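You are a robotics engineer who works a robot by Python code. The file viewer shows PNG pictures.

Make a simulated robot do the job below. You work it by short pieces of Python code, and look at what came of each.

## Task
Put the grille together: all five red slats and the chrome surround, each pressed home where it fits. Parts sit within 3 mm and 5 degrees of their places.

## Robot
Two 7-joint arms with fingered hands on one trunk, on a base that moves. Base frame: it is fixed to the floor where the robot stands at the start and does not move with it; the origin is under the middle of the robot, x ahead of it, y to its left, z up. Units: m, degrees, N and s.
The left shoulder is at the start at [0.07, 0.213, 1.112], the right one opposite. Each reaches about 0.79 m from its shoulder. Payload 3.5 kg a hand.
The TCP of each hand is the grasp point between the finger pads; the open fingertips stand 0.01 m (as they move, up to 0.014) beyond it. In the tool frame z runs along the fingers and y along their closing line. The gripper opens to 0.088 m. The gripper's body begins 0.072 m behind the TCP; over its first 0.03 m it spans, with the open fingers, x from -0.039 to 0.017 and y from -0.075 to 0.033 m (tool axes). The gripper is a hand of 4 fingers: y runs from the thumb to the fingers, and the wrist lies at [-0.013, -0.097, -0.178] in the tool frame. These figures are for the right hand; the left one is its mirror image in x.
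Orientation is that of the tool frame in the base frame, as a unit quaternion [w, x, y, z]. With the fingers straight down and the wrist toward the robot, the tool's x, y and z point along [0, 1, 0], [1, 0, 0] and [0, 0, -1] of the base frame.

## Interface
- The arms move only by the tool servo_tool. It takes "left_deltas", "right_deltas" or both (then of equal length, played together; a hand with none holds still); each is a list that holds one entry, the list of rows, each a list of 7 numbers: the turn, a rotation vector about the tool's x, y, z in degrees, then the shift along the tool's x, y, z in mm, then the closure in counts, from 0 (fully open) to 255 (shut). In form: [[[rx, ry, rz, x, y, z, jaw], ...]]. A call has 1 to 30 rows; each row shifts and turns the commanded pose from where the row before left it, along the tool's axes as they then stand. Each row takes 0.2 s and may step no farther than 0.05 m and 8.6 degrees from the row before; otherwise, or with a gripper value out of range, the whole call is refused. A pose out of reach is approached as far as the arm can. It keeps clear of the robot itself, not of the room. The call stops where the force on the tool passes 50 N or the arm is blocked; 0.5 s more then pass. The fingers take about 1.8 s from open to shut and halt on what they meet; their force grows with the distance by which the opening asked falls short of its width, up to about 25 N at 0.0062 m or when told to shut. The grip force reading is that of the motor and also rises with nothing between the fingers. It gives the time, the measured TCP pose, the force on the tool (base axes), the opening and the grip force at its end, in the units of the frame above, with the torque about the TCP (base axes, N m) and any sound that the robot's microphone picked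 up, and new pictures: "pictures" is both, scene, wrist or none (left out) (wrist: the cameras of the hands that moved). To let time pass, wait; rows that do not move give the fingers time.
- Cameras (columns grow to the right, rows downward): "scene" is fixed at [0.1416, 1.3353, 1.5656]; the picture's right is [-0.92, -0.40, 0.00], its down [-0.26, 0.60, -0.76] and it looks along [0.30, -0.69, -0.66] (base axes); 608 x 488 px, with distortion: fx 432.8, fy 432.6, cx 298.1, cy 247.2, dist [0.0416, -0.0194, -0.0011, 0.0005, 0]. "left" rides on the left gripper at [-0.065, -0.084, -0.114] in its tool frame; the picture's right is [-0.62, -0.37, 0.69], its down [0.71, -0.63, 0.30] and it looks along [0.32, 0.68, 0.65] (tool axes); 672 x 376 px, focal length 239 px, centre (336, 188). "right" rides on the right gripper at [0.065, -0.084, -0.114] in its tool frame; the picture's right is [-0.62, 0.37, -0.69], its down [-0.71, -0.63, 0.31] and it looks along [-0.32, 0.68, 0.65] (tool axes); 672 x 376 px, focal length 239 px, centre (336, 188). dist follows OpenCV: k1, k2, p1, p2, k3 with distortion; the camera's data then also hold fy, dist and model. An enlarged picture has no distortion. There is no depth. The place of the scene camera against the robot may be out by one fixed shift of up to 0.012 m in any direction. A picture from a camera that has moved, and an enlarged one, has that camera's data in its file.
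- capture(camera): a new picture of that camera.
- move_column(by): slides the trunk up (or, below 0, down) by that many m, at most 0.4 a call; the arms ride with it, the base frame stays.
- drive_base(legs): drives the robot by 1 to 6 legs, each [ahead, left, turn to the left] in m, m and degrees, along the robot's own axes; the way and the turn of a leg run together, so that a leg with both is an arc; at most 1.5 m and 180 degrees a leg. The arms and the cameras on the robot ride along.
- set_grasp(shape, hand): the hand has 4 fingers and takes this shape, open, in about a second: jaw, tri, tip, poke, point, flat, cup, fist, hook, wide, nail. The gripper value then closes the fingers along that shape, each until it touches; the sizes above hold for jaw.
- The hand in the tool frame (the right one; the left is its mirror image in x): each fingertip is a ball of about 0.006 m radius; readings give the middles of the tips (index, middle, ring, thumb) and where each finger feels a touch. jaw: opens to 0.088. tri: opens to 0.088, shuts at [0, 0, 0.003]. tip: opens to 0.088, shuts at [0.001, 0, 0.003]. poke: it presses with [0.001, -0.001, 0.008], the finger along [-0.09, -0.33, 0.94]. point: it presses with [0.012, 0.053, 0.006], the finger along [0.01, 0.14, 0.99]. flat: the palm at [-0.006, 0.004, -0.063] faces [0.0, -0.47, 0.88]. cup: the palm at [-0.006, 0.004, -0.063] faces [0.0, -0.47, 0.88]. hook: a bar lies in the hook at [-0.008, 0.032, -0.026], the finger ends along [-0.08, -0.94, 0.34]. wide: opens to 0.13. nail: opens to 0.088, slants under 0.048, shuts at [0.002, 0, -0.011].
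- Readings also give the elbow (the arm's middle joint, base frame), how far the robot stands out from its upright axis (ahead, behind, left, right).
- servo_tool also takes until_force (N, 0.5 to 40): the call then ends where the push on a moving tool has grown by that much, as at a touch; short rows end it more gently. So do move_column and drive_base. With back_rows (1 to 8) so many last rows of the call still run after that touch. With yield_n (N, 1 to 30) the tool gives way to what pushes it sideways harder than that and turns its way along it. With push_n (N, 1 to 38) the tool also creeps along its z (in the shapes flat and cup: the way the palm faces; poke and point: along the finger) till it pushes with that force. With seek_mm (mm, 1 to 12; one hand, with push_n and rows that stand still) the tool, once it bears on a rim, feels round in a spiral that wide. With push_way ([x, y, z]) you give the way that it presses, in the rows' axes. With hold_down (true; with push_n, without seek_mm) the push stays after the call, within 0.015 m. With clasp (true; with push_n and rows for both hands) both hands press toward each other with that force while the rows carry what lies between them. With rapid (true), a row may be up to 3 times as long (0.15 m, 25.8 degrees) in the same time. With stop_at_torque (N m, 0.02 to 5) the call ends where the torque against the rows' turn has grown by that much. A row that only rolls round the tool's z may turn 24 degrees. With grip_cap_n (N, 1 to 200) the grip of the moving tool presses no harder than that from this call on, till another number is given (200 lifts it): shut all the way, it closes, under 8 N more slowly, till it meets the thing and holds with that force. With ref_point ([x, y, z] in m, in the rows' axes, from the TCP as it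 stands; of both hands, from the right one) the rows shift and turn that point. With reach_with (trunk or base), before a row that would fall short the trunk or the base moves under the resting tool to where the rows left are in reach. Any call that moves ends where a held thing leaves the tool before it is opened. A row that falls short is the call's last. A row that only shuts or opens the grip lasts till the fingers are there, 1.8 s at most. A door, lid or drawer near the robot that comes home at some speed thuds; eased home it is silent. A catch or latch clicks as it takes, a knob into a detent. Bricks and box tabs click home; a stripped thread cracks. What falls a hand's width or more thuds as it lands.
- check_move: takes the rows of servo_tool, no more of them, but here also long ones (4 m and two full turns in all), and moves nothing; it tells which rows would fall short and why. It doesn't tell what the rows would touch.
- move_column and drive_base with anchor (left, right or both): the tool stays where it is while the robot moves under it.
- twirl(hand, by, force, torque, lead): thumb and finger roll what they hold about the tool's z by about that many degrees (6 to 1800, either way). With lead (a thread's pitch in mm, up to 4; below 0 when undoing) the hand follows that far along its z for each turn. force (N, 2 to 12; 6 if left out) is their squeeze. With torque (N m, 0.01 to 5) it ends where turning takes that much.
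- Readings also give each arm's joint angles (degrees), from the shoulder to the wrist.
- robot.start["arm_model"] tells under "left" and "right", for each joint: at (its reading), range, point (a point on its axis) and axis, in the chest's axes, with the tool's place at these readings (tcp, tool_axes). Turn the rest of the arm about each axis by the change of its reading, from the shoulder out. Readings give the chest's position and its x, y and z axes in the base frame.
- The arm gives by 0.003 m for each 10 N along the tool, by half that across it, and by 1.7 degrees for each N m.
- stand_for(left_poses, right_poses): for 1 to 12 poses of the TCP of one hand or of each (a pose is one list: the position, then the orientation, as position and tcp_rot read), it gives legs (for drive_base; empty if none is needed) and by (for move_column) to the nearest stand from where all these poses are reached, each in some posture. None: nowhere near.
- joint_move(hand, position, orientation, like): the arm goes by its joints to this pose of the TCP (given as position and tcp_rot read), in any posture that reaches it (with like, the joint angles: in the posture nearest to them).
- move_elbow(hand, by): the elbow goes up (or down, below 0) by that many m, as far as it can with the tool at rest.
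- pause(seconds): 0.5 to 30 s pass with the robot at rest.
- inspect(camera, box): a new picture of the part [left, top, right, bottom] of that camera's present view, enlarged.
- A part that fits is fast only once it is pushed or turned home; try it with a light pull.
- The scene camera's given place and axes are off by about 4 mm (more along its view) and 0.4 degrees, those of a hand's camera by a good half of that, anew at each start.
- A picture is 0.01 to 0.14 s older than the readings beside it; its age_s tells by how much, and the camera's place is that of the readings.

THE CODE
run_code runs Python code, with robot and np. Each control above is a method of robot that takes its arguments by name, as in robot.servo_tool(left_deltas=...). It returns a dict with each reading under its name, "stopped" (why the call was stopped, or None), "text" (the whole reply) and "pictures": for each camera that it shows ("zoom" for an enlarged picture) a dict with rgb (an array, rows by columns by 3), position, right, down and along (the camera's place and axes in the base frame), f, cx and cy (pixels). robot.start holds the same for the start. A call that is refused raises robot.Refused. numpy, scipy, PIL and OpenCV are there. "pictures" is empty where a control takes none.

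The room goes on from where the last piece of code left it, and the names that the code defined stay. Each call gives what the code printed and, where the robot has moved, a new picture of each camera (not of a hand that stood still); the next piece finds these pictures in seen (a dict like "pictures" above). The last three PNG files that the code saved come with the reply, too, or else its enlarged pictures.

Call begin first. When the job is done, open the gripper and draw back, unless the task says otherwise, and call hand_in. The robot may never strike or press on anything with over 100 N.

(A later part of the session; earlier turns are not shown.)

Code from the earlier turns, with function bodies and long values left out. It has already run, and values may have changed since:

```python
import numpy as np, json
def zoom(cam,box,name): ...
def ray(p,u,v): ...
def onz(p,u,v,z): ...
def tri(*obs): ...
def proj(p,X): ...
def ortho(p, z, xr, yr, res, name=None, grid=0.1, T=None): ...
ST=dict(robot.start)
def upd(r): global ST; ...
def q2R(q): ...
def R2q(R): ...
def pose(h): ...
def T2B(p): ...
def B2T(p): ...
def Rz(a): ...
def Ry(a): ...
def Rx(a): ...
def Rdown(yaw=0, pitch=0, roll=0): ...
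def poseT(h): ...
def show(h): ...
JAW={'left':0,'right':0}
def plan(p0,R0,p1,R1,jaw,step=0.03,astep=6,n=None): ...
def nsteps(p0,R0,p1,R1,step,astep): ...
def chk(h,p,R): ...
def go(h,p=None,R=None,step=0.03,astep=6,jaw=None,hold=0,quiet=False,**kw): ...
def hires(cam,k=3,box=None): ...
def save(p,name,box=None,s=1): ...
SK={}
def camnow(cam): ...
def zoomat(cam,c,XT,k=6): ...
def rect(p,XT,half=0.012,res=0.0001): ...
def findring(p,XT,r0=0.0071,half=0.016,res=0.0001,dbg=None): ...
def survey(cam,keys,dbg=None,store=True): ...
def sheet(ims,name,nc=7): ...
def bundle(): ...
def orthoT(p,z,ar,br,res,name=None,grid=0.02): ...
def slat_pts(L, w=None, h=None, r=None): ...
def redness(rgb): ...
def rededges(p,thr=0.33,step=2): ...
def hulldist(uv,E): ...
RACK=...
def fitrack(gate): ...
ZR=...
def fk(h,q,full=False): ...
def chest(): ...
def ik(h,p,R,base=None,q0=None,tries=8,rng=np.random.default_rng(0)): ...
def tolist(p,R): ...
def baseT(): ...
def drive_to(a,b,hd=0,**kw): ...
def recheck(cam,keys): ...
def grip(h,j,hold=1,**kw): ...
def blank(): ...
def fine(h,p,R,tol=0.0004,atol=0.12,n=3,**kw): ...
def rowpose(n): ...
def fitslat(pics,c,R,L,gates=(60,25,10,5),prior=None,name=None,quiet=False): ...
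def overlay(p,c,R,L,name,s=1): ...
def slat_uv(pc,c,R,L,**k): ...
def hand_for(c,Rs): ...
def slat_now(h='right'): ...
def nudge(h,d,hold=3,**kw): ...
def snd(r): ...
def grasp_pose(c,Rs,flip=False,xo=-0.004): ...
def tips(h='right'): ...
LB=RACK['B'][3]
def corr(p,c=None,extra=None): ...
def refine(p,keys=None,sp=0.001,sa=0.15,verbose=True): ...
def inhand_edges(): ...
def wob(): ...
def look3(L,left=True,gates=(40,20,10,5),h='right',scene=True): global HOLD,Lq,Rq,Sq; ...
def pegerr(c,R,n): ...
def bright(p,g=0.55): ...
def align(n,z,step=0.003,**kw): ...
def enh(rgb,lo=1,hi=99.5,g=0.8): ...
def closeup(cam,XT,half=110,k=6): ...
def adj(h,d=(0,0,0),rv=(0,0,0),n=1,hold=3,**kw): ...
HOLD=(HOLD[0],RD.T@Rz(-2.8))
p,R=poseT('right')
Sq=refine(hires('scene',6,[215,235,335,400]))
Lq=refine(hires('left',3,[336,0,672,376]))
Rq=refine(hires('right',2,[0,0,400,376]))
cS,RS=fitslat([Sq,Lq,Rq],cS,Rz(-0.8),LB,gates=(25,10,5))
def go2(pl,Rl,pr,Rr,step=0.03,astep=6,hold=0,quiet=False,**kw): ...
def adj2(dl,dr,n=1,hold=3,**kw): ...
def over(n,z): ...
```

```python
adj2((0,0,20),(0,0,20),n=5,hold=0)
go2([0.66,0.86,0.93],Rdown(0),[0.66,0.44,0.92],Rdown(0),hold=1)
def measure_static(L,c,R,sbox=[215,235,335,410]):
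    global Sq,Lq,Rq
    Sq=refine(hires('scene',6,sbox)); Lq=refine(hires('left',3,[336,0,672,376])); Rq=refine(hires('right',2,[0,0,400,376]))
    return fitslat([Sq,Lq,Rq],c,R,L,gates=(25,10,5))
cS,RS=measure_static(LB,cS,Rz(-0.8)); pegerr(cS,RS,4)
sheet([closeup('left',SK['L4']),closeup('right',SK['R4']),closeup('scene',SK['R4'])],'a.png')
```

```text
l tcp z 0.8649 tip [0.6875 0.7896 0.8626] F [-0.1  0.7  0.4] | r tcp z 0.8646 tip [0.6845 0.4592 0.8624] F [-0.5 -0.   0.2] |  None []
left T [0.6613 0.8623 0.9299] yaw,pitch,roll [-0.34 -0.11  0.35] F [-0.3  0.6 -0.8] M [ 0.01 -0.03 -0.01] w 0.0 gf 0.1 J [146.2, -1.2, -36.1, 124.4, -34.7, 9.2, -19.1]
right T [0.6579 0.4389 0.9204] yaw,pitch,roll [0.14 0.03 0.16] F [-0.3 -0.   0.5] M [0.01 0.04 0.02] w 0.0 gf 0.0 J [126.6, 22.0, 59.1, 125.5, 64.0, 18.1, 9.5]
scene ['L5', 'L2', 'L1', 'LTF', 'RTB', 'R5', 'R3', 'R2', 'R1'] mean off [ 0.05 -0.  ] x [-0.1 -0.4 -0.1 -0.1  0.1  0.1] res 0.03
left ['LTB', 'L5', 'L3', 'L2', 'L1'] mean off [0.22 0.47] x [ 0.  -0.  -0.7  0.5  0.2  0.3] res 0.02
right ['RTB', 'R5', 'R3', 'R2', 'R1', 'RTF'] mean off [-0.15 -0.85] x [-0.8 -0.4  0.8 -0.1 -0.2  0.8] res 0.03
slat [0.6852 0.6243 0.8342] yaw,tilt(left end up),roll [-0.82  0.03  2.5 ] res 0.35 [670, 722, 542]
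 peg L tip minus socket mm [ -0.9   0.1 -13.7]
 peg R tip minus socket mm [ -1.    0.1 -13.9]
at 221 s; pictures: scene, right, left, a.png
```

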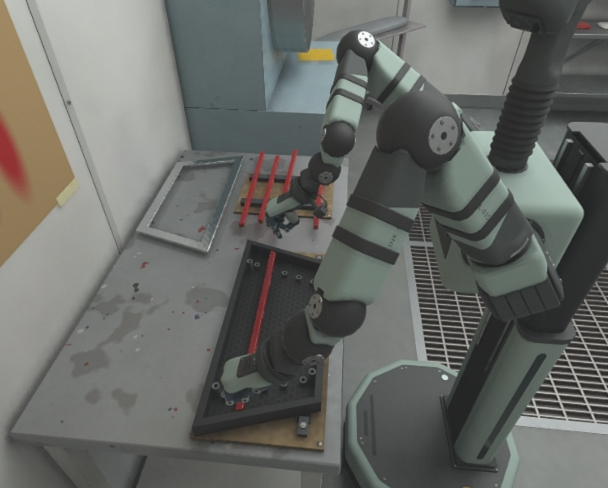

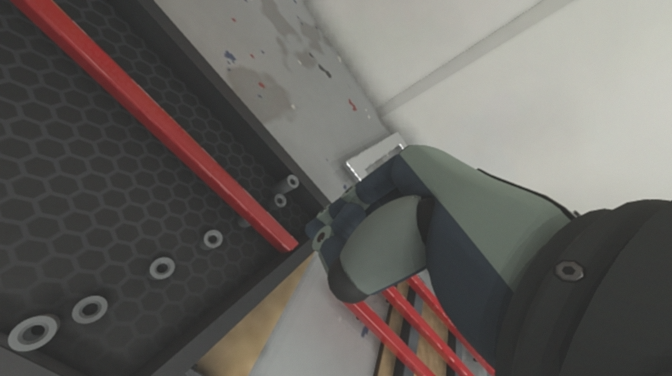

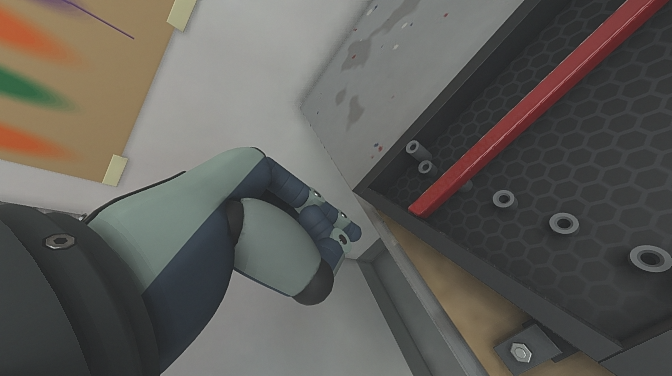

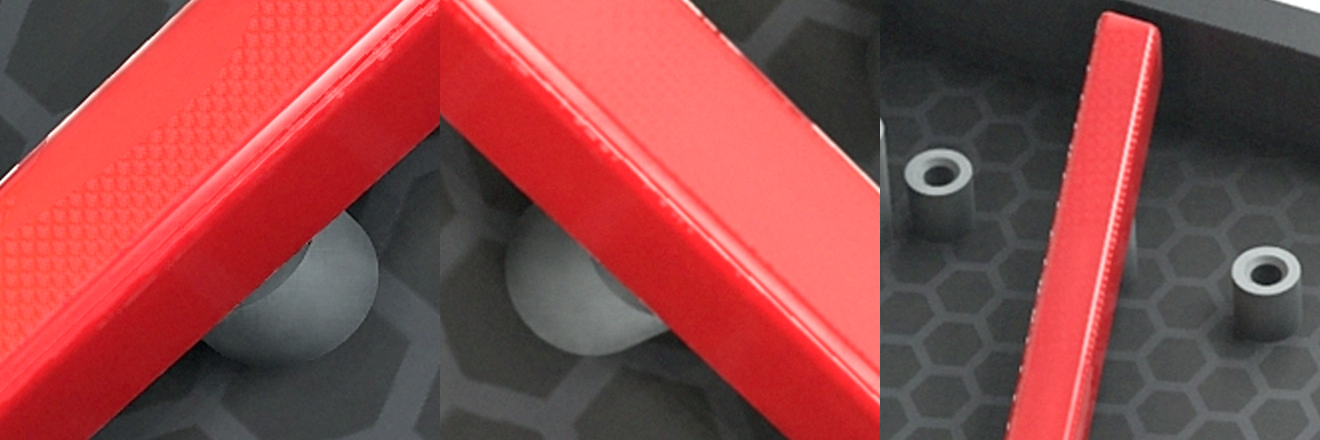

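```python
go('left',[0.60,0.93,0.96],Rdown(-25))
go('right',[0.70,0.30,0.95],Rdown(0))
upd(robot.set_grasp(shape='jaw',hand='right')); r=grip('right',150,hold=0)
def pick(k,flip=False,zoff=0.001):
    global HOLD
    a,b,y,L=RACK[k]; c=np.array([a,b,ZR+zoff]); Rs=Rz(y)
    pp,RR=grasp_pose(c,Rs,flip)
    go('right',pp+[0,0,0.07],RR)
    go('right',pp+[0,0,0.018],RR,step=0.01,hold=1,quiet=True)
    r=go('right',pp,RR,step=0.005,hold=1,until_force=5)
    if r['stopped']: return
    r=grip('right',255,hold=2,grip_cap_n=8)
    p,R=poseT('right'); HOLD=(R.T@(c-p),R.T@Rs); print('hold',HOLD[0]*1000)
    go('right',p+[0,0,0.03],R,step=0.008,quiet=True)
    r=go('right',p+[0,0,0.08],R,step=0.015,hold=2); tips()
    r=grip('right',255,hold=0,grip_cap_n=10)
pick('E')
blank()
```

```text
left T [0.599  0.9279 0.9608] yaw,pitch,roll [-24.49   0.09  -0.24] F [ 0.2  0.3 -0.9] M [-0.03 -0.02 -0.02] w 0.0 gf 0.0 J [153.8, 15.6, -53.1, 118.8, -50.4, -15.0, -55.2]
right T [0.7    0.3004 0.9509] yaw,pitch,roll [-0.18 -0.25 -0.04] F [-0.3 -0.5 -0.5] M [-0.01  0.03  0.01] w 0.0 gf 0.0 J [133.1, 48.9, 51.2, 118.9, 57.8, 12.0, -24.7]
right jaw 150 w 0.0355 gf 0.1 tips [[5.3, 24.8, 2.8], [-8.2, 23.5, 3.0], [-22.9, 24.6, -0.5], [-0.3, -25.1, 3.0]] {} None
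right T [0.7858 0.0965 0.9057] yaw,pitch,roll [ 0.55  0.07 -0.09] F [ 0.3 -0.5  1.2] M [ 0.01 -0.01 -0.01] w 0.0355 gf 0.1 J [123.1, 58.0, 41.4, 78.2, 38.3, -7.3, -65.7]
right T [0.7855 0.0981 0.8358] yaw,pitch,roll [ 0.55 -0.09 -0.07] F [0.1 0.5 0.7] M [ 0.02 -0.02 -0.03] w 0.0355 gf 0.0 J [112.2, 58.0, 42.1, 77.1, 29.0, -3.5, -65.4]
right jaw 255 w 0.0088 gf 7.8 tips [[4.7, 10.5, 3.7], [-8.6, 9.0, 3.5], [-23.1, 9.0, 0.2], [0.9, -11.0, 2.1]] {'right_touch': [[0.0054, 0.0068, 0.0035], [-0.0087, 0.0049, 0.0035], [-0.0229, 0.0049, -0.0001], [0.0003, -0.0076, 0.0035]]} None
hold [-3.9752 -0.2589  2.7323]
right T [0.7857 0.0985 0.9157] yaw,pitch,roll [ 0.55 -0.09 -0.07] F [-0.  -0.1 -0.5] M [-0.01 -0.03  0.  ] w 0.0082 gf 8.2 J [124.9, 57.9, 41.3, 78.6, 39.8, -7.7, -65.5]
tips [[4.7, 9.1, 4.2], [-8.6, 9.0, 3.5], [-23.1, 9.0, 0.2], [-0.4, -12.3, 3.0]] 8.2
right jaw 255 w 0.0084 gf 10.5 tips [[4.7, 9.1, 4.2], [-8.6, 9.0, 3.5], [-23.1, 9.0, 0.2], [-0.4, -12.3, 3.0]] {'right_touch': [[0.0057, 0.0058, 0.0037], [-0.0092, 0.0064, 0.0026], [-0.0233, 0.0047, -0.0005], [0.0012, -0.0078, 0.0038]]} None
at 238 s; pictures: scene, right, left, n.png
```

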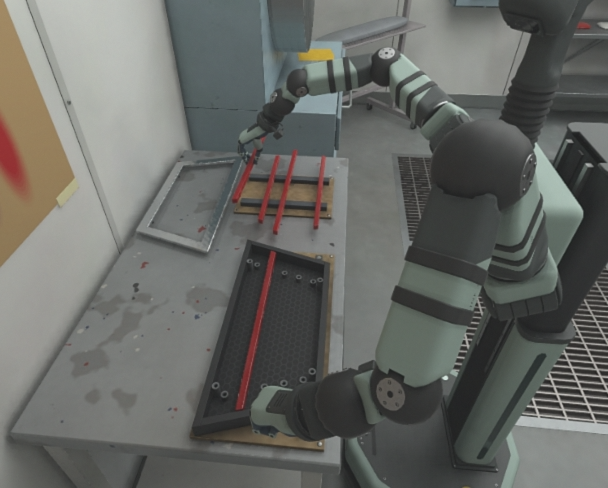

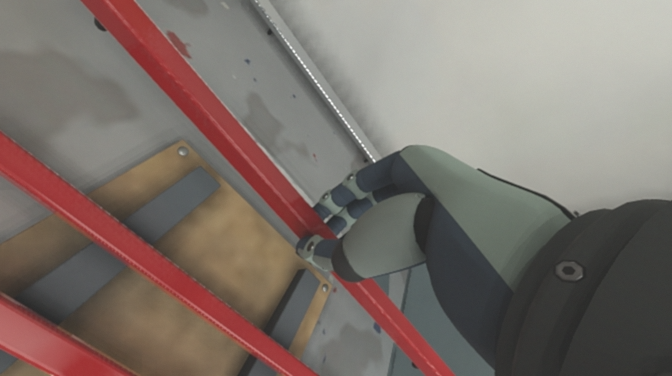

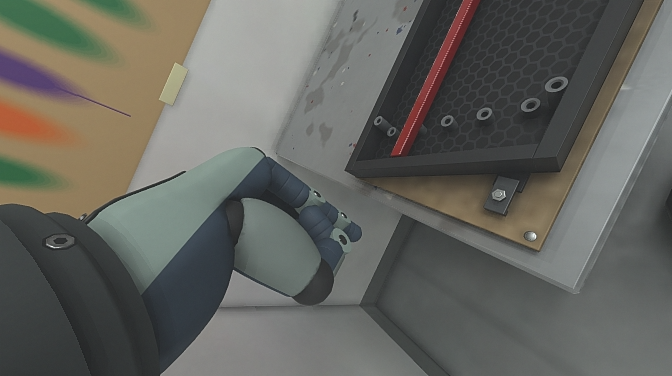

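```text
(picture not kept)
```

```python
PLACED={'B':(cS.copy(),Rz(-0.8),LB)}
_rededges=rededges
def rededges(p,thr=0.33,step=2,skip=None):
    E=_rededges(p,thr,step); pc=corr(p)
    for k,(c,R,L) in PLACED.items():
        if k==SKIP or not len(E): continue
        d=hulldist(slat_uv(pc,c,R,L),E); E=E[np.abs(d)>3.5]
    return E
SKIP=None
def carry(n,z=0.857):
    global HOLD
    c,y,s=rowpose(n)
    HOLD=(HOLD[0]+[0,-0.001,-0.001],HOLD[1])
    p,R=poseT('right')
    pp,RR=hand_for([c[0],c[1],0.91],Rz(y))
    go('right',[pp[0],p[1]+0.1,0.92],RR,step=0.025,quiet=True)
    go('right',pp,RR,step=0.025); tips()
    pp,RR=hand_for([c[0],c[1],z+0.008],Rz(y))
    go('right',pp,RR,step=0.01,hold=1)
LE=RACK['E'][3]
carry(3)
go('left',[0.59,0.88,0.93],Rdown(-25))
cS,RS=look3(LE); pegerr(cS,RS,3)
overlay(bright(Lq),cS,RS,LE,'a.png')
```

```text
right T [0.6503 0.6274 0.912 ] yaw,pitch,roll [-0.59 -0.07  0.09] F [-0.8 -0.7  0.1] M [ 0.02 -0.01  0.02] w 0.0093 gf 10.2 J [122.9, -14.0, 66.2, 97.2, 68.1, 6.7, 21.6]
tips [[5.2, 9.1, 3.2], [-10.4, 10.7, 3.1], [-23.1, 9.0, 0.2], [0.2, -10.9, 1.8]] 10.2
right T [0.6517 0.6298 0.867 ] yaw,pitch,roll [-1.17 -0.09 -0.07] F [ 0.3 -0.2 -0.8] M [-0.01  0.01  0.03] w 0.0087 gf 9.9 J [117.1, -16.8, 62.3, 95.3, 66.7, 11.5, 23.2]
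left T [0.5893 0.8806 0.9291] yaw,pitch,roll [-25.22  -0.25   0.07] F [-0.4  0.9  0.5] M [-0.01  0.01  0.  ] w 0.0 gf 0.0 J [151.0, 12.1, -48.4, 128.4, -48.9, -5.4, -59.1]
scene ['L3', 'RTB', 'R5'] mean off [ 0.01 -0.02] x [-0.  -0.2  0.4 -0.1  0.   0.1] res 0.02
right ['L3', 'L2'] mean off [-0.35  0.99] x [ 0.3  0.3  0.7 -0.3  0.3 -0. ] res 0.02
left ['LTB', 'L5', 'L3', 'L2', 'L1'] mean off [ 0.19 -1.24] x [-0.1  0.7  1.1 -0.3  0.   0.3] res 0.02
wob (126.6, 88.5) (126.6, 88.5)
slat [0.6501 0.6249 0.8628] yaw,tilt(left end up),roll [-6.19 -0.44  3.61] res 0.60 [536, 464, 438]
in hand [-4.6581 -1.496   4.1713] [-5.03 -0.36  3.53]
 peg L tip minus socket mm [14.2 -0.7 13.6]
 peg R tip minus socket mm [-15.1   1.1  16. ]
at 246 s; pictures: scene, right, left, a.png
```

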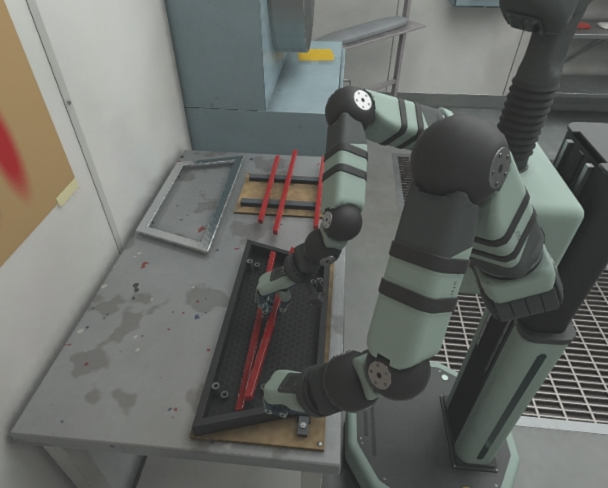

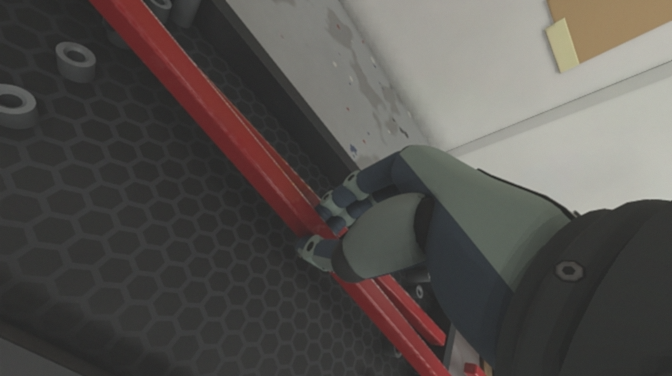

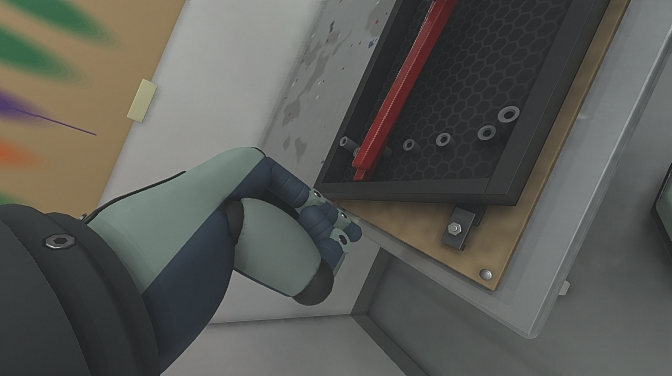

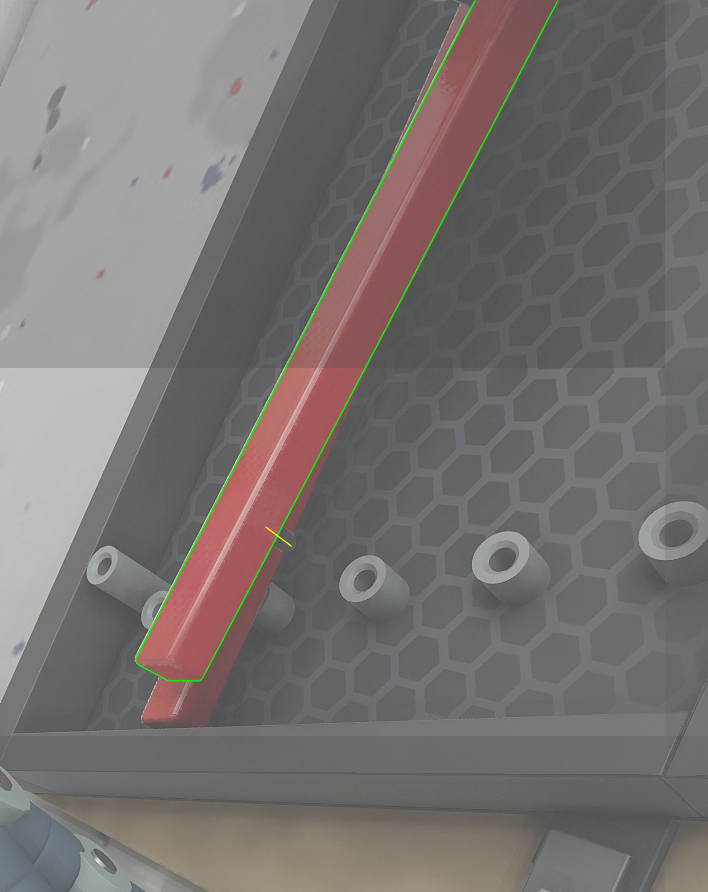

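```python
_look3=look3
def look3(L,**k):
    global HOLD
    c,R=_look3(L,**k); s=np.sign((R@[1,0,0])[0])
    R=R@Ry(-2.3); p,Rh=poseT('right'); c=c+[0,0.0006,0]; HOLD=(Rh.T@(c-p),Rh.T@R); return c,R
HOLD=(HOLD[0],HOLD[1]@Ry(-2.3))
align(3,0.853)
cS,RS=look3(LE,gates=(25,10,5)); pegerr(cS,RS,3)
sheet([closeup('left',SK['L3']),closeup('right',SK['L3']),closeup('right',SK['R3'])],'a.png')
```

```text
right T [0.6463 0.627  0.8569] yaw,pitch,roll [4.43 0.95 0.22] F [ 0.7 -0.7 -0.2] M [ 0.   -0.03  0.03] w 0.0087 gf 9.5 J [116.5, -15.3, 60.6, 98.7, 62.7, 16.0, 19.8]
scene ['RTB', 'R5'] mean off [ 0.09 -0.05] x [ 0.  -0.  -0.  -0.   0.   0.1] res 0.02
right ['L3', 'L2'] mean off [-1.46  1.08] x [ 1.2  0.1  0.8 -0.3  0.7  0.3] res 0.03
left ['LTB', 'L5', 'L3', 'L2', 'L1'] mean off [ 0.01 -1.34] x [-0.2  0.8  0.8 -0.3 -0.2  0.4] res 0.02
wob (144.5, 96.9) (144.5, 96.9)
slat [0.6476 0.6244 0.8534] yaw,tilt(left end up),roll [-0.73 -0.66  3.34] res 0.50 [671, 407, 561]
in hand [-2.6429  1.0635  3.4945] [-5.15 -0.97  4.27]
 peg L tip minus socket mm [-2.2  0.1  3.5]
 peg R tip minus socket mm [-1.8  0.1  7.1]
at 248 s; pictures: scene, right, a.png
```

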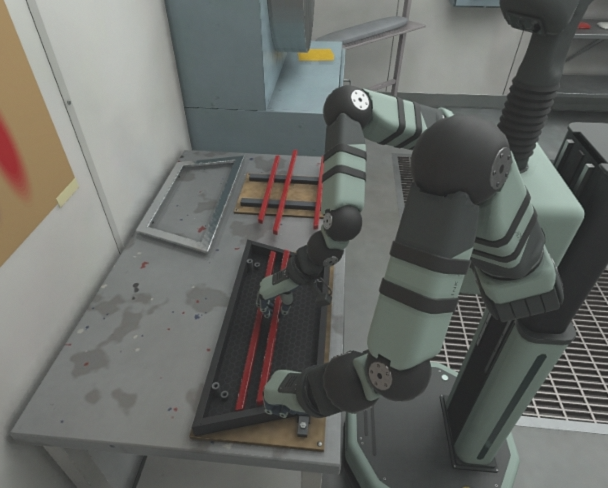

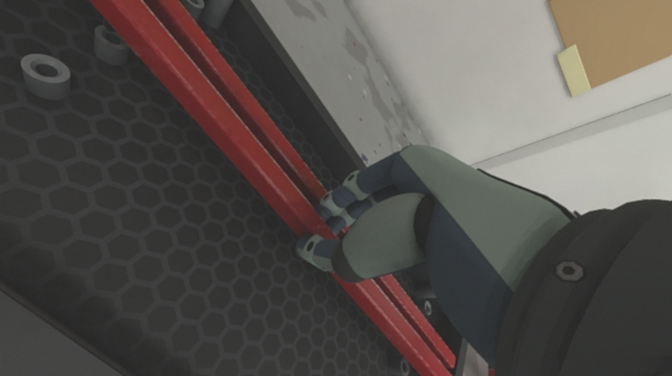

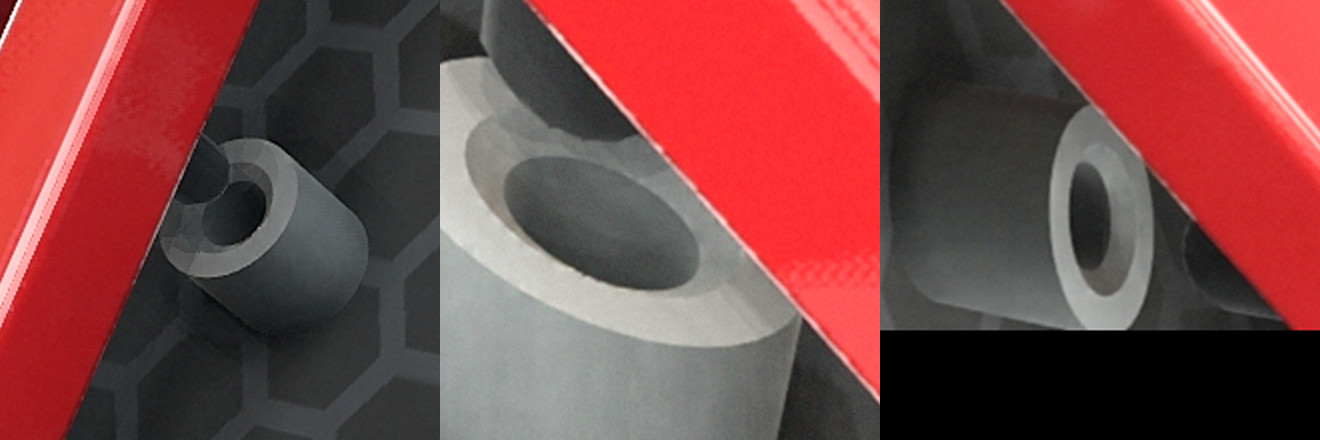

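```python
adj('right',(2.0,0,-3),(0.5,0,0),n=2,hold=0)
def lower(F=1.5,step=1.0,nmax=8):
    for i in range(nmax):
        r=adj('right',(0,0,-step),hold=2)
        f=r.get('right_mean force',r['right_ft_force'])
        if f[2]>F: break
lower(step=1.5)
def pegs(n): sheet([closeup('left',SK['L%d'%n]),closeup('right',SK['L%d'%n]),closeup('right',SK['R%d'%n])],'a.png')
pegs(3)
```

```text
right [0.6493 0.6278 0.8529] meanF None M [-0.02  0.03  0.02] None []
right [0.6497 0.6278 0.8524] meanF [ 0.01  0.34 -0.52] M [-0.03 -0.01  0.03] None []
right [0.6498 0.629  0.8511] meanF [ 0.16 -0.08 -0.19] M [-0.02  0.01 -0.01] None []
right [0.6507 0.6294 0.8491] meanF [-0.2  -0.09  0.25] M [ 0.01  0.01 -0.01] None []
right [0.6508 0.6294 0.8488] meanF [-0.29  0.01  0.82] M [-0.01 -0.01  0.03] None []
right [0.6491 0.629  0.8476] meanF [-0.15  0.24  3.09] M [-0.03  0.01  0.02] None []
at 252 s; pictures: scene, right, a.png
```

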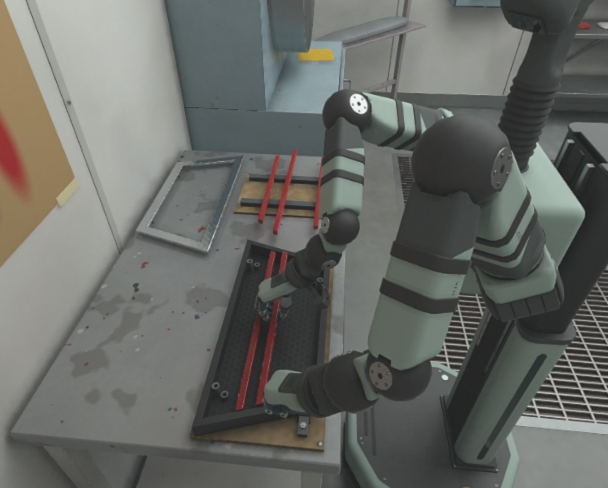

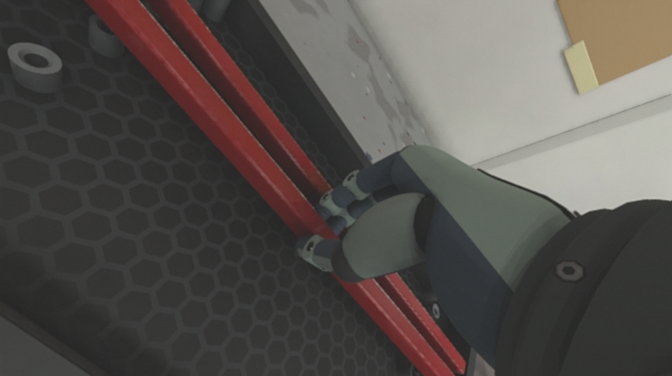

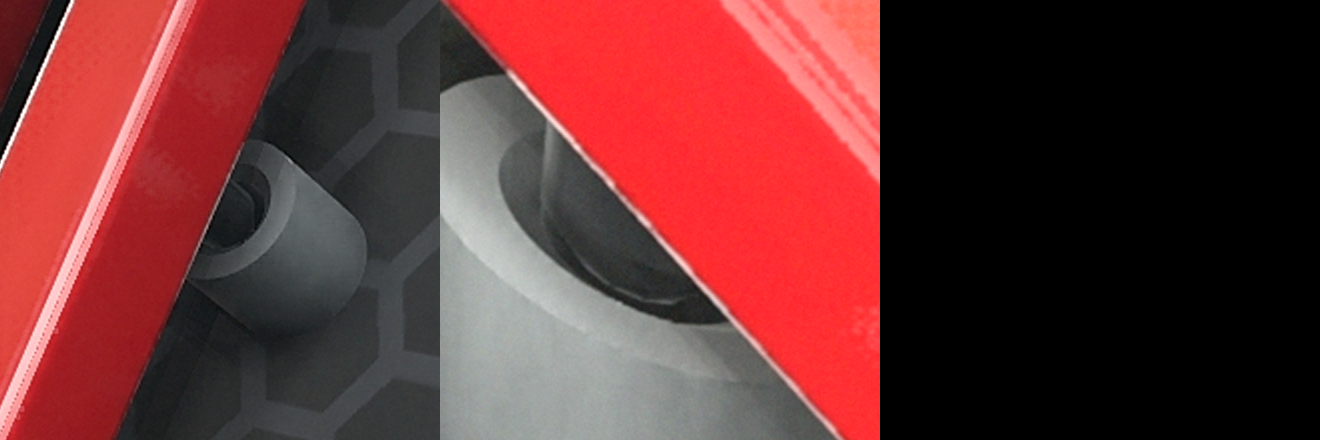

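```python
cS,RS=look3(LE,gates=(25,10,5)); pegerr(cS,RS,3)
zoom('right',[360,313,472,376],'a.png');
```

```text
scene ['RTB', 'R5'] mean off [ 0.04 -0.01] x [ 0.  -0.  -0.  -0.   0.   0.1] res 0.01
right ['L2'] mean off [-0.29 -0.25] x [ 0.1 -0.2  0.   0.1  0.   0.1] res 0.00
left ['LTB', 'L5', 'L2', 'L1', 'LTF'] mean off [ 0.13 -1.21] x [-0.1  0.7  0.7 -0.3 -0.1  0.4] res 0.01
wob (145.5, 98.8) (145.5, 98.7)
slat [0.6509 0.6249 0.8445] yaw,tilt(left end up),roll [-0.28 -0.6   4.19] res 0.56 [675, 585, 663]
in hand [-4.1924  1.3599  3.0603] [-4.7  -1.16  5.07]
 peg L tip minus socket mm [-0.5  0.6 -5.2]
 peg R tip minus socket mm [ 2.3  0.6 -1.9]
at 252 s; pictures: a.png
```

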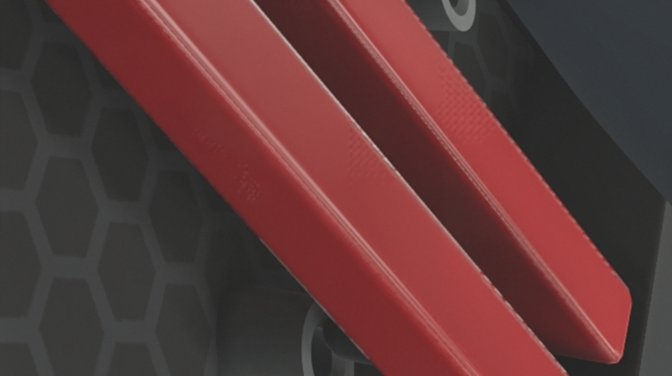

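```python
adj('right',(-0.7,-0.3,0.5),(0,0,-1.5),hold=3)
adj('right',(-0.3,0,0),(0,0,-1.5),hold=3)
pegs(3)
```

```text
right [0.6488 0.629  0.8475] meanF [0.42 0.64 4.1 ] M [-0.03 -0.    0.06] None []
right [0.6502 0.6276 0.8471] meanF [0.22 0.61 2.14] M [0.   0.01 0.03] None []
at 254 s; pictures: scene, a.png
```

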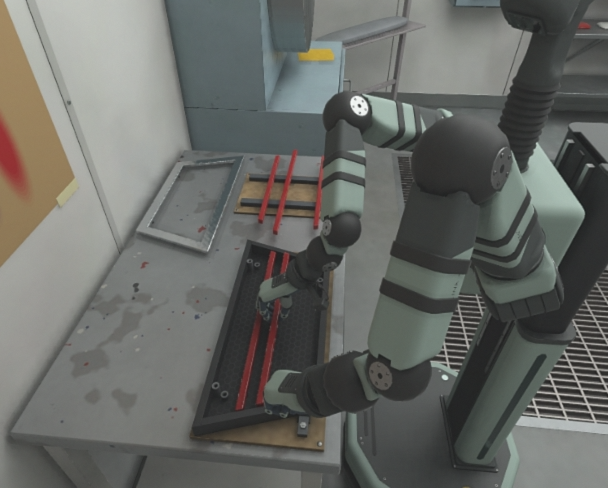

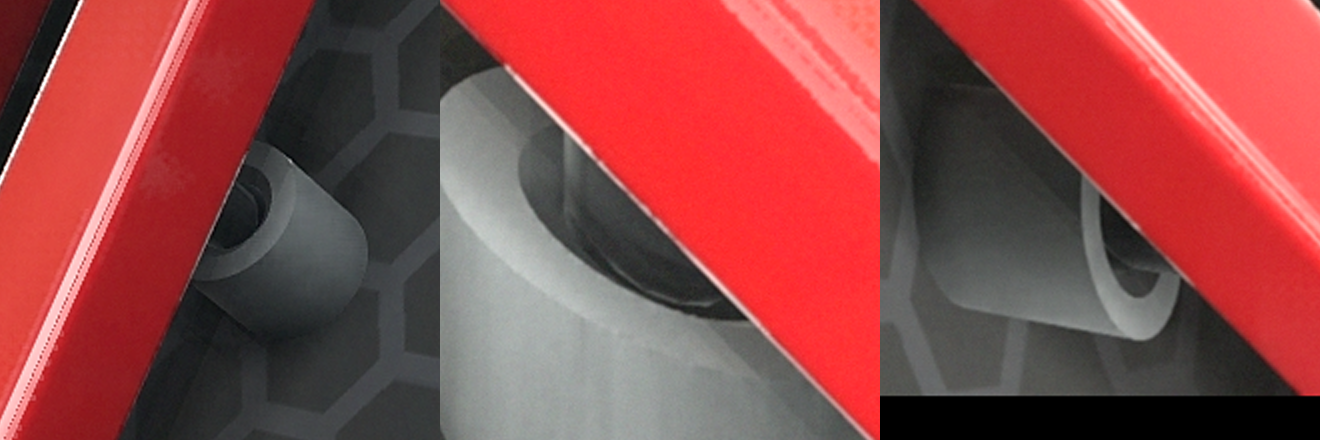

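```python
adj('right',(0,0,0),(0,0,2.0),hold=0)
def press(Fmax=16,nmax=16,step=1.8):
    f=np.zeros(3); tot=0
    for i in range(nmax):
        r=adj('right',(0.25*f[0],0.25*f[1],-step),hold=2); tot+=step
        f=B2T(r.get('right_mean force',r['right_ft_force']))
        if f[2]>Fmax or any('snap' in s for s in snd(r)): break
    tips(); return f
f=press()
```

```text
right [0.6501 0.6275 0.847 ] meanF None M [ 0.02  0.02 -0.01] None []
right [0.6499 0.6276 0.8474] meanF [-0.97  0.83  2.96] M [-0.    0.02 -0.02] None []
right [0.6476 0.6283 0.8462] meanF [-0.33  0.51  5.71] M [-0.03  0.02  0.02] None []
right [0.6492 0.628  0.8447] meanF [-0.47  0.1   6.16] M [-0.02 -0.    0.04] None []
right [0.6498 0.6277 0.8421] meanF [-0.77  0.12  8.24] M [-0.    0.02  0.  ] None []
right [0.6494 0.6276 0.8417] meanF [-0.2   0.17  9.57] M [-0.03  0.06  0.02] None []
right [0.6485 0.6286 0.8421] meanF [-0.42  0.66 12.92] M [-0.04  0.01  0.04] None []
right [0.649  0.628  0.8405] meanF [-0.82 -0.65 15.87] M [-0.03 -0.04 -0.03] None []
right [0.6491 0.6283 0.8394] meanF [-1.62 -0.72 17.97] M [-0.05 -0.08  0.05] None []
tips [[5.1, 8.9, 3.0], [-9.7, 9.0, 1.4], [-23.3, 8.2, -0.3], [-0.3, -12.1, 1.8]] 10.1
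at 260 s; pictures: scene, right
```

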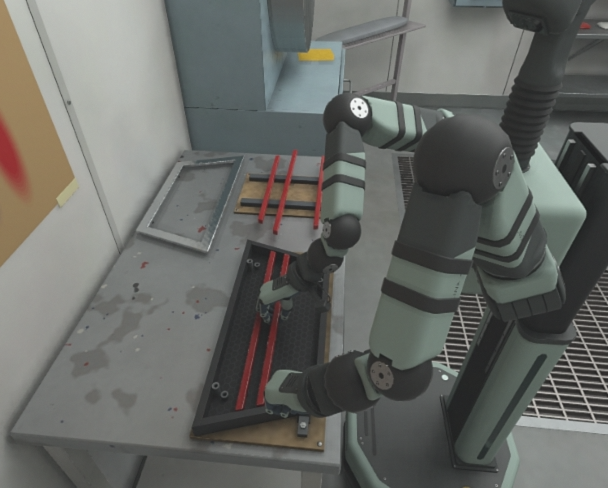

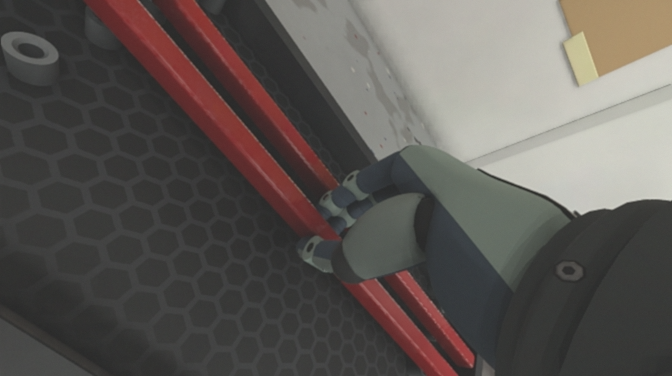

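```python
def release(f):
    adj('right',(0,0,min(8,0.45*f[2])),n=3,hold=2)
    r=grip('right',190,hold=1)
    adj('right',(0,0,12),n=3,hold=0)
    r=go('right',poseT('right')[0]+[0,0,0.05],step=0.015,jaw=150)
release(f)
go('right',[0.64,0.44,0.92],Rdown(0),hold=1)
cS,RS=measure_static(LE,np.array([*rowpose(3)[0][:2],0.836]),Rz(-0.8)); pegerr(cS,RS,3)
sheet([closeup('left',SK['L3']),closeup('right',SK['R3']),closeup('right',SK['R4'])],'a.png')
```

```text
right [0.6484 0.6285 0.8424] meanF [1.28 0.91 2.74] M [-0.   -0.01  0.05] None []
right jaw 190 w 0.0225 gf 0.2 tips [[5.3, 16.8, 2.9], [-8.9, 15.6, 3.3], [-22.5, 16.1, 0.1], [-0.4, -18.0, 1.7]] {'right_touch': [None, [-0.0094, 0.0329, -0.0023], None, None]} None
right [0.6475 0.6276 0.8518] meanF None M [ 0.06  0.01 -0.03] None []
right T [0.6482 0.628  0.9024] yaw,pitch,roll [3.34 0.95 0.65] F [-0.4 -1.  -0.1] M [-0.01  0.01 -0.02] w 0.0354 gf 0.0 J [122.0, -12.7, 65.5, 100.1, 65.7, 10.8, 19.7]
right T [0.6392 0.4415 0.9205] yaw,pitch,roll [ 0.14  0.32 -0.05] F [-0.  -0.1  0.5] M [0.01 0.02 0.02] w 0.0354 gf 0.1 J [128.7, 20.4, 58.2, 129.6, 64.2, 18.5, 14.7]
scene ['L5', 'RTB', 'R5', 'R2', 'R1', 'RTF'] mean off [0.05 0.01] x [-0.2 -0.2  0.1 -0.1  0.1  0. ] res 0.03
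left ['LTB', 'L5', 'L2', 'L1', 'LTF'] mean off [-1.21 -0.46] x [-0.6 -0.1  1.1 -0.3 -0.2 -0.4] res 0.01
right ['R5', 'R2', 'R1', 'RTF'] mean off [ 1.16 -0.3 ] x [-0.7  0.4 -0.2 -0.8 -0.2  0.5] res 0.03
slat [0.6489 0.6237 0.8383] yaw,tilt(left end up),roll [-0.8  0.1  1.8] res 0.36 [847, 538, 559]
 peg L tip minus socket mm [-1.  -0.9 -9.5]
 peg R tip minus socket mm [ -1.   -0.9 -10.1]
at 267 s; pictures: scene, right, a.png
```

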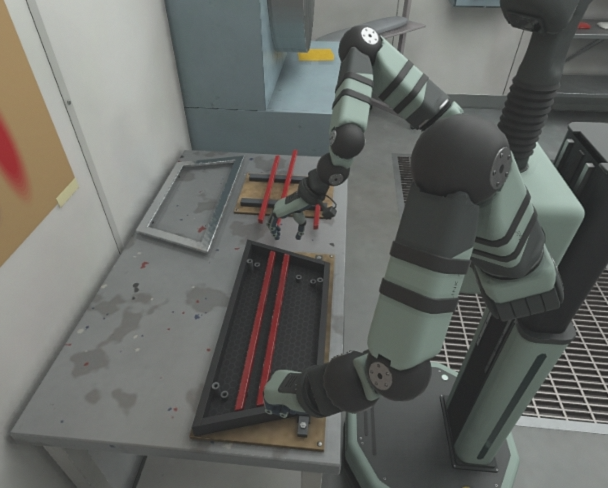

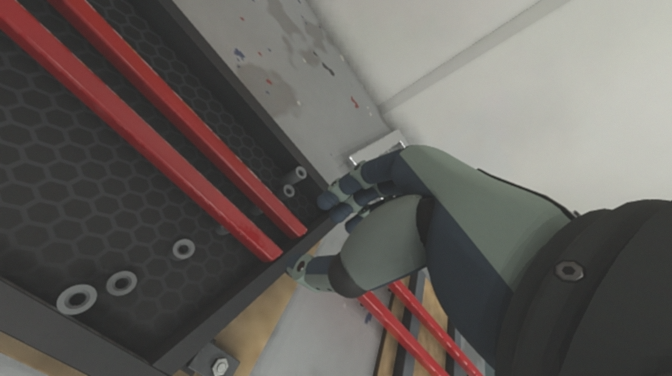

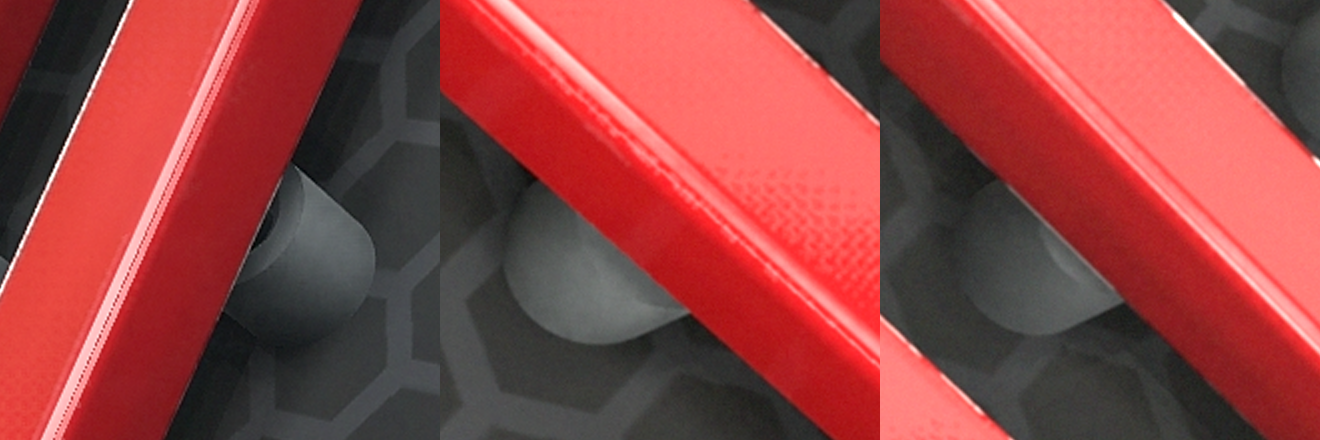

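```python
def to_poke(h):
    grip(h,0,hold=0); upd(robot.set_grasp(shape='poke',hand=h)); JAW[h]=0; upd(robot.pause(seconds=1)); tips(h)
def over(n,z,pitch=15):
    R=Rdown(-0.8,pitch); out=[]
    for h,k in(('left','L'),('right','R')):
        t=np.array([-0.002 if h=='left' else 0.002,0,0.0025]); out+=[np.array([*SK[k+str(n)][:2],z+0.0085])-R@t,R]
    return out
def tipT(h):
    p,R=poseT(h); return p+R@np.array(ST[h+'_fingertips'][0])
def poke_row(n,ztop=0.846,pitch=15,Fmax=12):
    o=over(n,0.875,pitch)
    for h,i in(('left',0),('right',2)):
        t=chk(h,over(n,0.84,pitch)[i],o[i+1]).split('\n')[0]
        if 'every row' not in t: print(t); return
    go2(*o,quiet=True)
    go2(*over(n,ztop+0.004,pitch),step=0.006,hold=2,quiet=True)
    dl=dr=2.0
    for i in range(10):
        r,F=adj2((0,0,-dl),(0,0,-dr),hold=2)
        dl=2.0 if F['left'][2]<Fmax else 0; dr=2.0 if F['right'][2]<Fmax else 0
        if dl==0 and dr==0: break
    adj2((0,0,24),(0,0,24),n=5,hold=0)
to_poke('right')
poke_row(3)
```

```text
right jaw 0 w 0.0834 gf 0.1 tips [[5.0, 49.2, 1.4], [-9.2, 50.8, 4.4], [-22.7, 49.6, -0.3], [0.4, -49.1, 1.5]] {} None
tips [[2.5, -0.2, 1.9], [-7.6, -3.2, -39.8], [-21.1, -6.7, -45.9], [5.1, -3.4, -34.3]] 0.0
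l tcp z 0.8608 tip [0.6496 0.7813 0.8586] F [ 0.2  0.2 -0.2] | r tcp z 0.8596 tip [0.6471 0.4684 0.8577] F [ 0.3  0.3 -0.1] |  None []
l tcp z 0.8566 tip [0.6492 0.7799 0.8544] F [ 0.2  0.1 -0.1] | r tcp z 0.8569 tip [0.6466 0.4696 0.855 ] F [-0.2 -0.1  0.2] |  None []
l tcp z 0.8564 tip [0.6483 0.7811 0.8542] F [-0.1  0.3  0.2] | r tcp z 0.8566 tip [0.6469 0.4689 0.8547] F [0.2 0.1 0.5] |  None []
l tcp z 0.8546 tip [0.6491 0.7806 0.8521] F [-0.2 -0.4  1.7] | r tcp z 0.8550 tip [0.6463 0.4669 0.8531] F [0.2 0.4 1. ] |  None []
l tcp z 0.8548 tip [0.6507 0.7789 0.8527] F [-1.  -1.   5.9] | r tcp z 0.8531 tip [0.6486 0.4685 0.8509] F [ 0.6 -0.2  4. ] |  None []
l tcp z 0.8540 tip [0.6532 0.7792 0.8519] F [-1.4 -0.5  8. ] | r tcp z 0.8531 tip [0.651  0.4684 0.8509] F [-0.4 -0.6  7.4] |  None []
l tcp z 0.8499 tip [0.6507 0.7799 0.8483] F [-1.4 -0.3  8.4] | r tcp z 0.8498 tip [0.6487 0.4685 0.847 ] F [1.5 0.  7.4] |  None ['heard: snap']
l tcp z 0.8505 tip [0.6508 0.78   0.8479] F [-2.4  0.  10.2] | r tcp z 0.8503 tip [0.6488 0.4677 0.8478] F [ 2.1 -0.3  7.3] |  None []
l tcp z 0.8504 tip [0.6533 0.7795 0.8483] F [-4.4 -0.9 15.2] | r tcp z 0.8498 tip [0.6478 0.4679 0.8476] F [ 1.9  0.  10.5] |  None []
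l tcp z 0.8504 tip [0.653  0.7795 0.8483] F [-5.4 -1.3 14.9] | r tcp z 0.8493 tip [0.6485 0.4678 0.8464] F [ 1.6 -0.3 15.2] |  None []
l tcp z 0.8667 tip [0.6523 0.781  0.8646] F [-0.3  0.2  0.2] | r tcp z 0.8668 tip [0.6479 0.4684 0.8639] F [ 0.4 -0.2 -0.1] |  None []
at 290 s; pictures: scene, right, left
```

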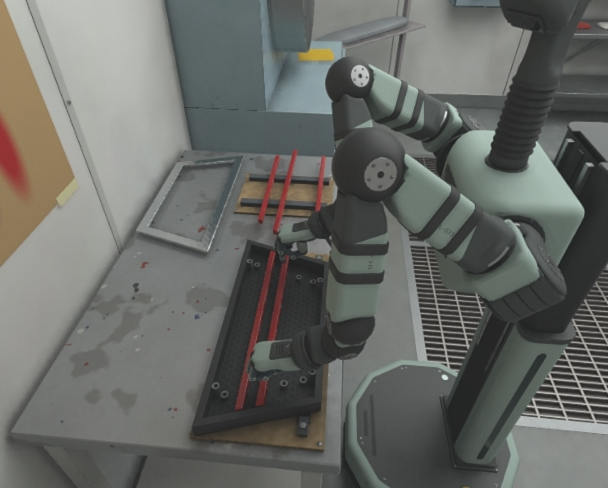

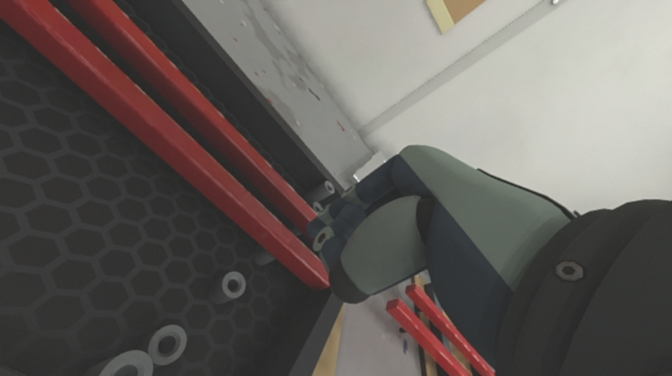

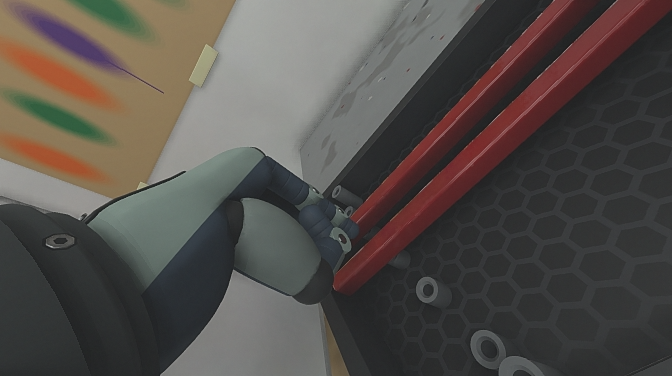

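```python
PLACED['E']=(np.array([*rowpose(3)[0][:2],0.8342]),Rz(-0.8),LE)
go2([0.60,0.93,0.96],Rdown(-25),[0.64,0.40,0.95],Rdown(0),quiet=True)
upd(robot.set_grasp(shape='jaw',hand='right')); r=grip('right',150,hold=0)
pick('A')
LA=RACK['A'][3]
carry(2)
go('left',[0.57,0.87,0.93],Rdown(-25,-5))
HOLD=(HOLD[0],HOLD[1]@Rz(-3))
cS,RS=look3(LA); pegerr(cS,RS,2)
overlay(bright(Lq),cS,RS,LA,'a.png',0.7)
```

```text
right jaw 150 w 0.0356 gf 0.0 tips [[5.4, 23.5, 3.3], [-8.7, 23.7, 3.4], [-23.6, 24.9, 0.5], [0.6, -24.2, 2.5]] {} None
right T [0.5777 0.1022 0.9037] yaw,pitch,roll [-0.75  0.17  0.55] F [-0.3 -0.2  1. ] M [-0.02  0.01 -0.02] w 0.0358 gf 0.1 J [135.2, 106.4, 63.2, 123.8, 75.2, 12.6, -72.6]
right T [0.5777 0.1013 0.837 ] yaw,pitch,roll [-0.43 -0.41 -0.02] F [-0.3 -0.1  0.2] M [-0.   -0.01  0.  ] w 0.0358 gf 0.1 J [131.3, 108.8, 51.4, 121.3, 60.6, 18.7, -81.5]
right jaw 255 w 0.0085 gf 7.9 tips [[4.6, 8.9, 3.3], [-9.1, 9.1, 2.6], [-22.8, 7.0, 0.0], [1.5, -13.3, 3.0]] {'right_touch': [[0.0061, 0.0062, 0.003], [-0.0096, 0.0044, 0.0028], [-0.0232, 0.0026, -0.0003], [-0.0007, -0.0091, 0.0031]]} None
hold [-3.5602 -0.3639  3.9311]
right T [0.5768 0.0998 0.9163] yaw,pitch,roll [-0.43 -0.34 -0.11] F [ 0.3 -0.2 -0.2] M [-0.03 -0.04  0.02] w 0.0069 gf 8.0 J [135.3, 104.7, 65.9, 123.4, 77.9, 10.8, -71.6]
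tips [[5.3, 8.5, 3.9], [-9.6, 9.6, 4.1], [-23.1, 7.1, -0.3], [-0.4, -13.3, 3.1]] 8.0
right jaw 255 w 0.0073 gf 9.9 tips [[5.3, 8.5, 3.9], [-10.0, 8.4, 2.9], [-22.6, 7.9, 0.1], [-0.4, -13.3, 3.1]] {'right_touch': [[0.0039, 0.0054, 0.0043], [-0.0093, 0.004, 0.0029], [-0.023, 0.0031, 0.0002], [-0.001, -0.0091, 0.0033]]} None
right T [0.6139 0.6299 0.9135] yaw,pitch,roll [-0.34 -0.14  0.19] F [-0.1  0.1 -0.1] M [ 0.03  0.01 -0.02] w 0.0069 gf 9.5 J [127.2, -16.3, 67.6, 104.2, 68.2, 5.1, 30.1]
tips [[5.3, 8.5, 3.9], [-9.4, 9.0, 4.0], [-22.9, 7.6, -0.1], [-0.4, -13.3, 3.1]] 9.5
right T [0.6163 0.6267 0.8689] yaw,pitch,roll [-0.91 -0.57  0.  ] F [-0.8  0.7 -0.5] M [0.   0.   0.02] w 0.0068 gf 10.0 J [121.7, -19.3, 62.2, 102.5, 65.7, 9.7, 31.8]
left T [0.5679 0.8717 0.9301] yaw,pitch,roll [-24.82  -5.36   0.01] F [ 0.3 -0.2 -0.7] M [-0.02 -0.   -0.01] w 0.0 gf 0.0 J [150.0, 5.3, -50.3, 132.0, -49.6, -6.5, -56.7]
scene ['RTB', 'R5'] mean off [0.04 0.  ] x [ 0.  -0.  -0.  -0.   0.   0.1] res 0.02
right ['L2', 'L1'] mean off [-0.56  0.  ] x [ 0.4 -0.2  0.1 -0.   0.2  0.2] res 0.02
left ['LTB', 'L5', 'L2', 'L1', 'LTF'] mean off [-2.68  0.51] x [-1.2 -0.9  1.2  0.3 -0.5 -0.4] res 0.01
wob (145.7, 84.2) (145.6, 84.2)
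slat [0.6152 0.6292 0.8633] yaw,tilt(left end up),roll [-6.42 -1.43  5.  ] res 0.62 [510, 478, 470]
in hand [ 2.2797 -1.0939  5.5645] [-5.52 -1.38  4.43]
 peg L tip minus socket mm [15.1  3.3 11.7]
 peg R tip minus socket mm [-13.3   5.1  18.9]
at 315 s; pictures: scene, right, left, a.png
```

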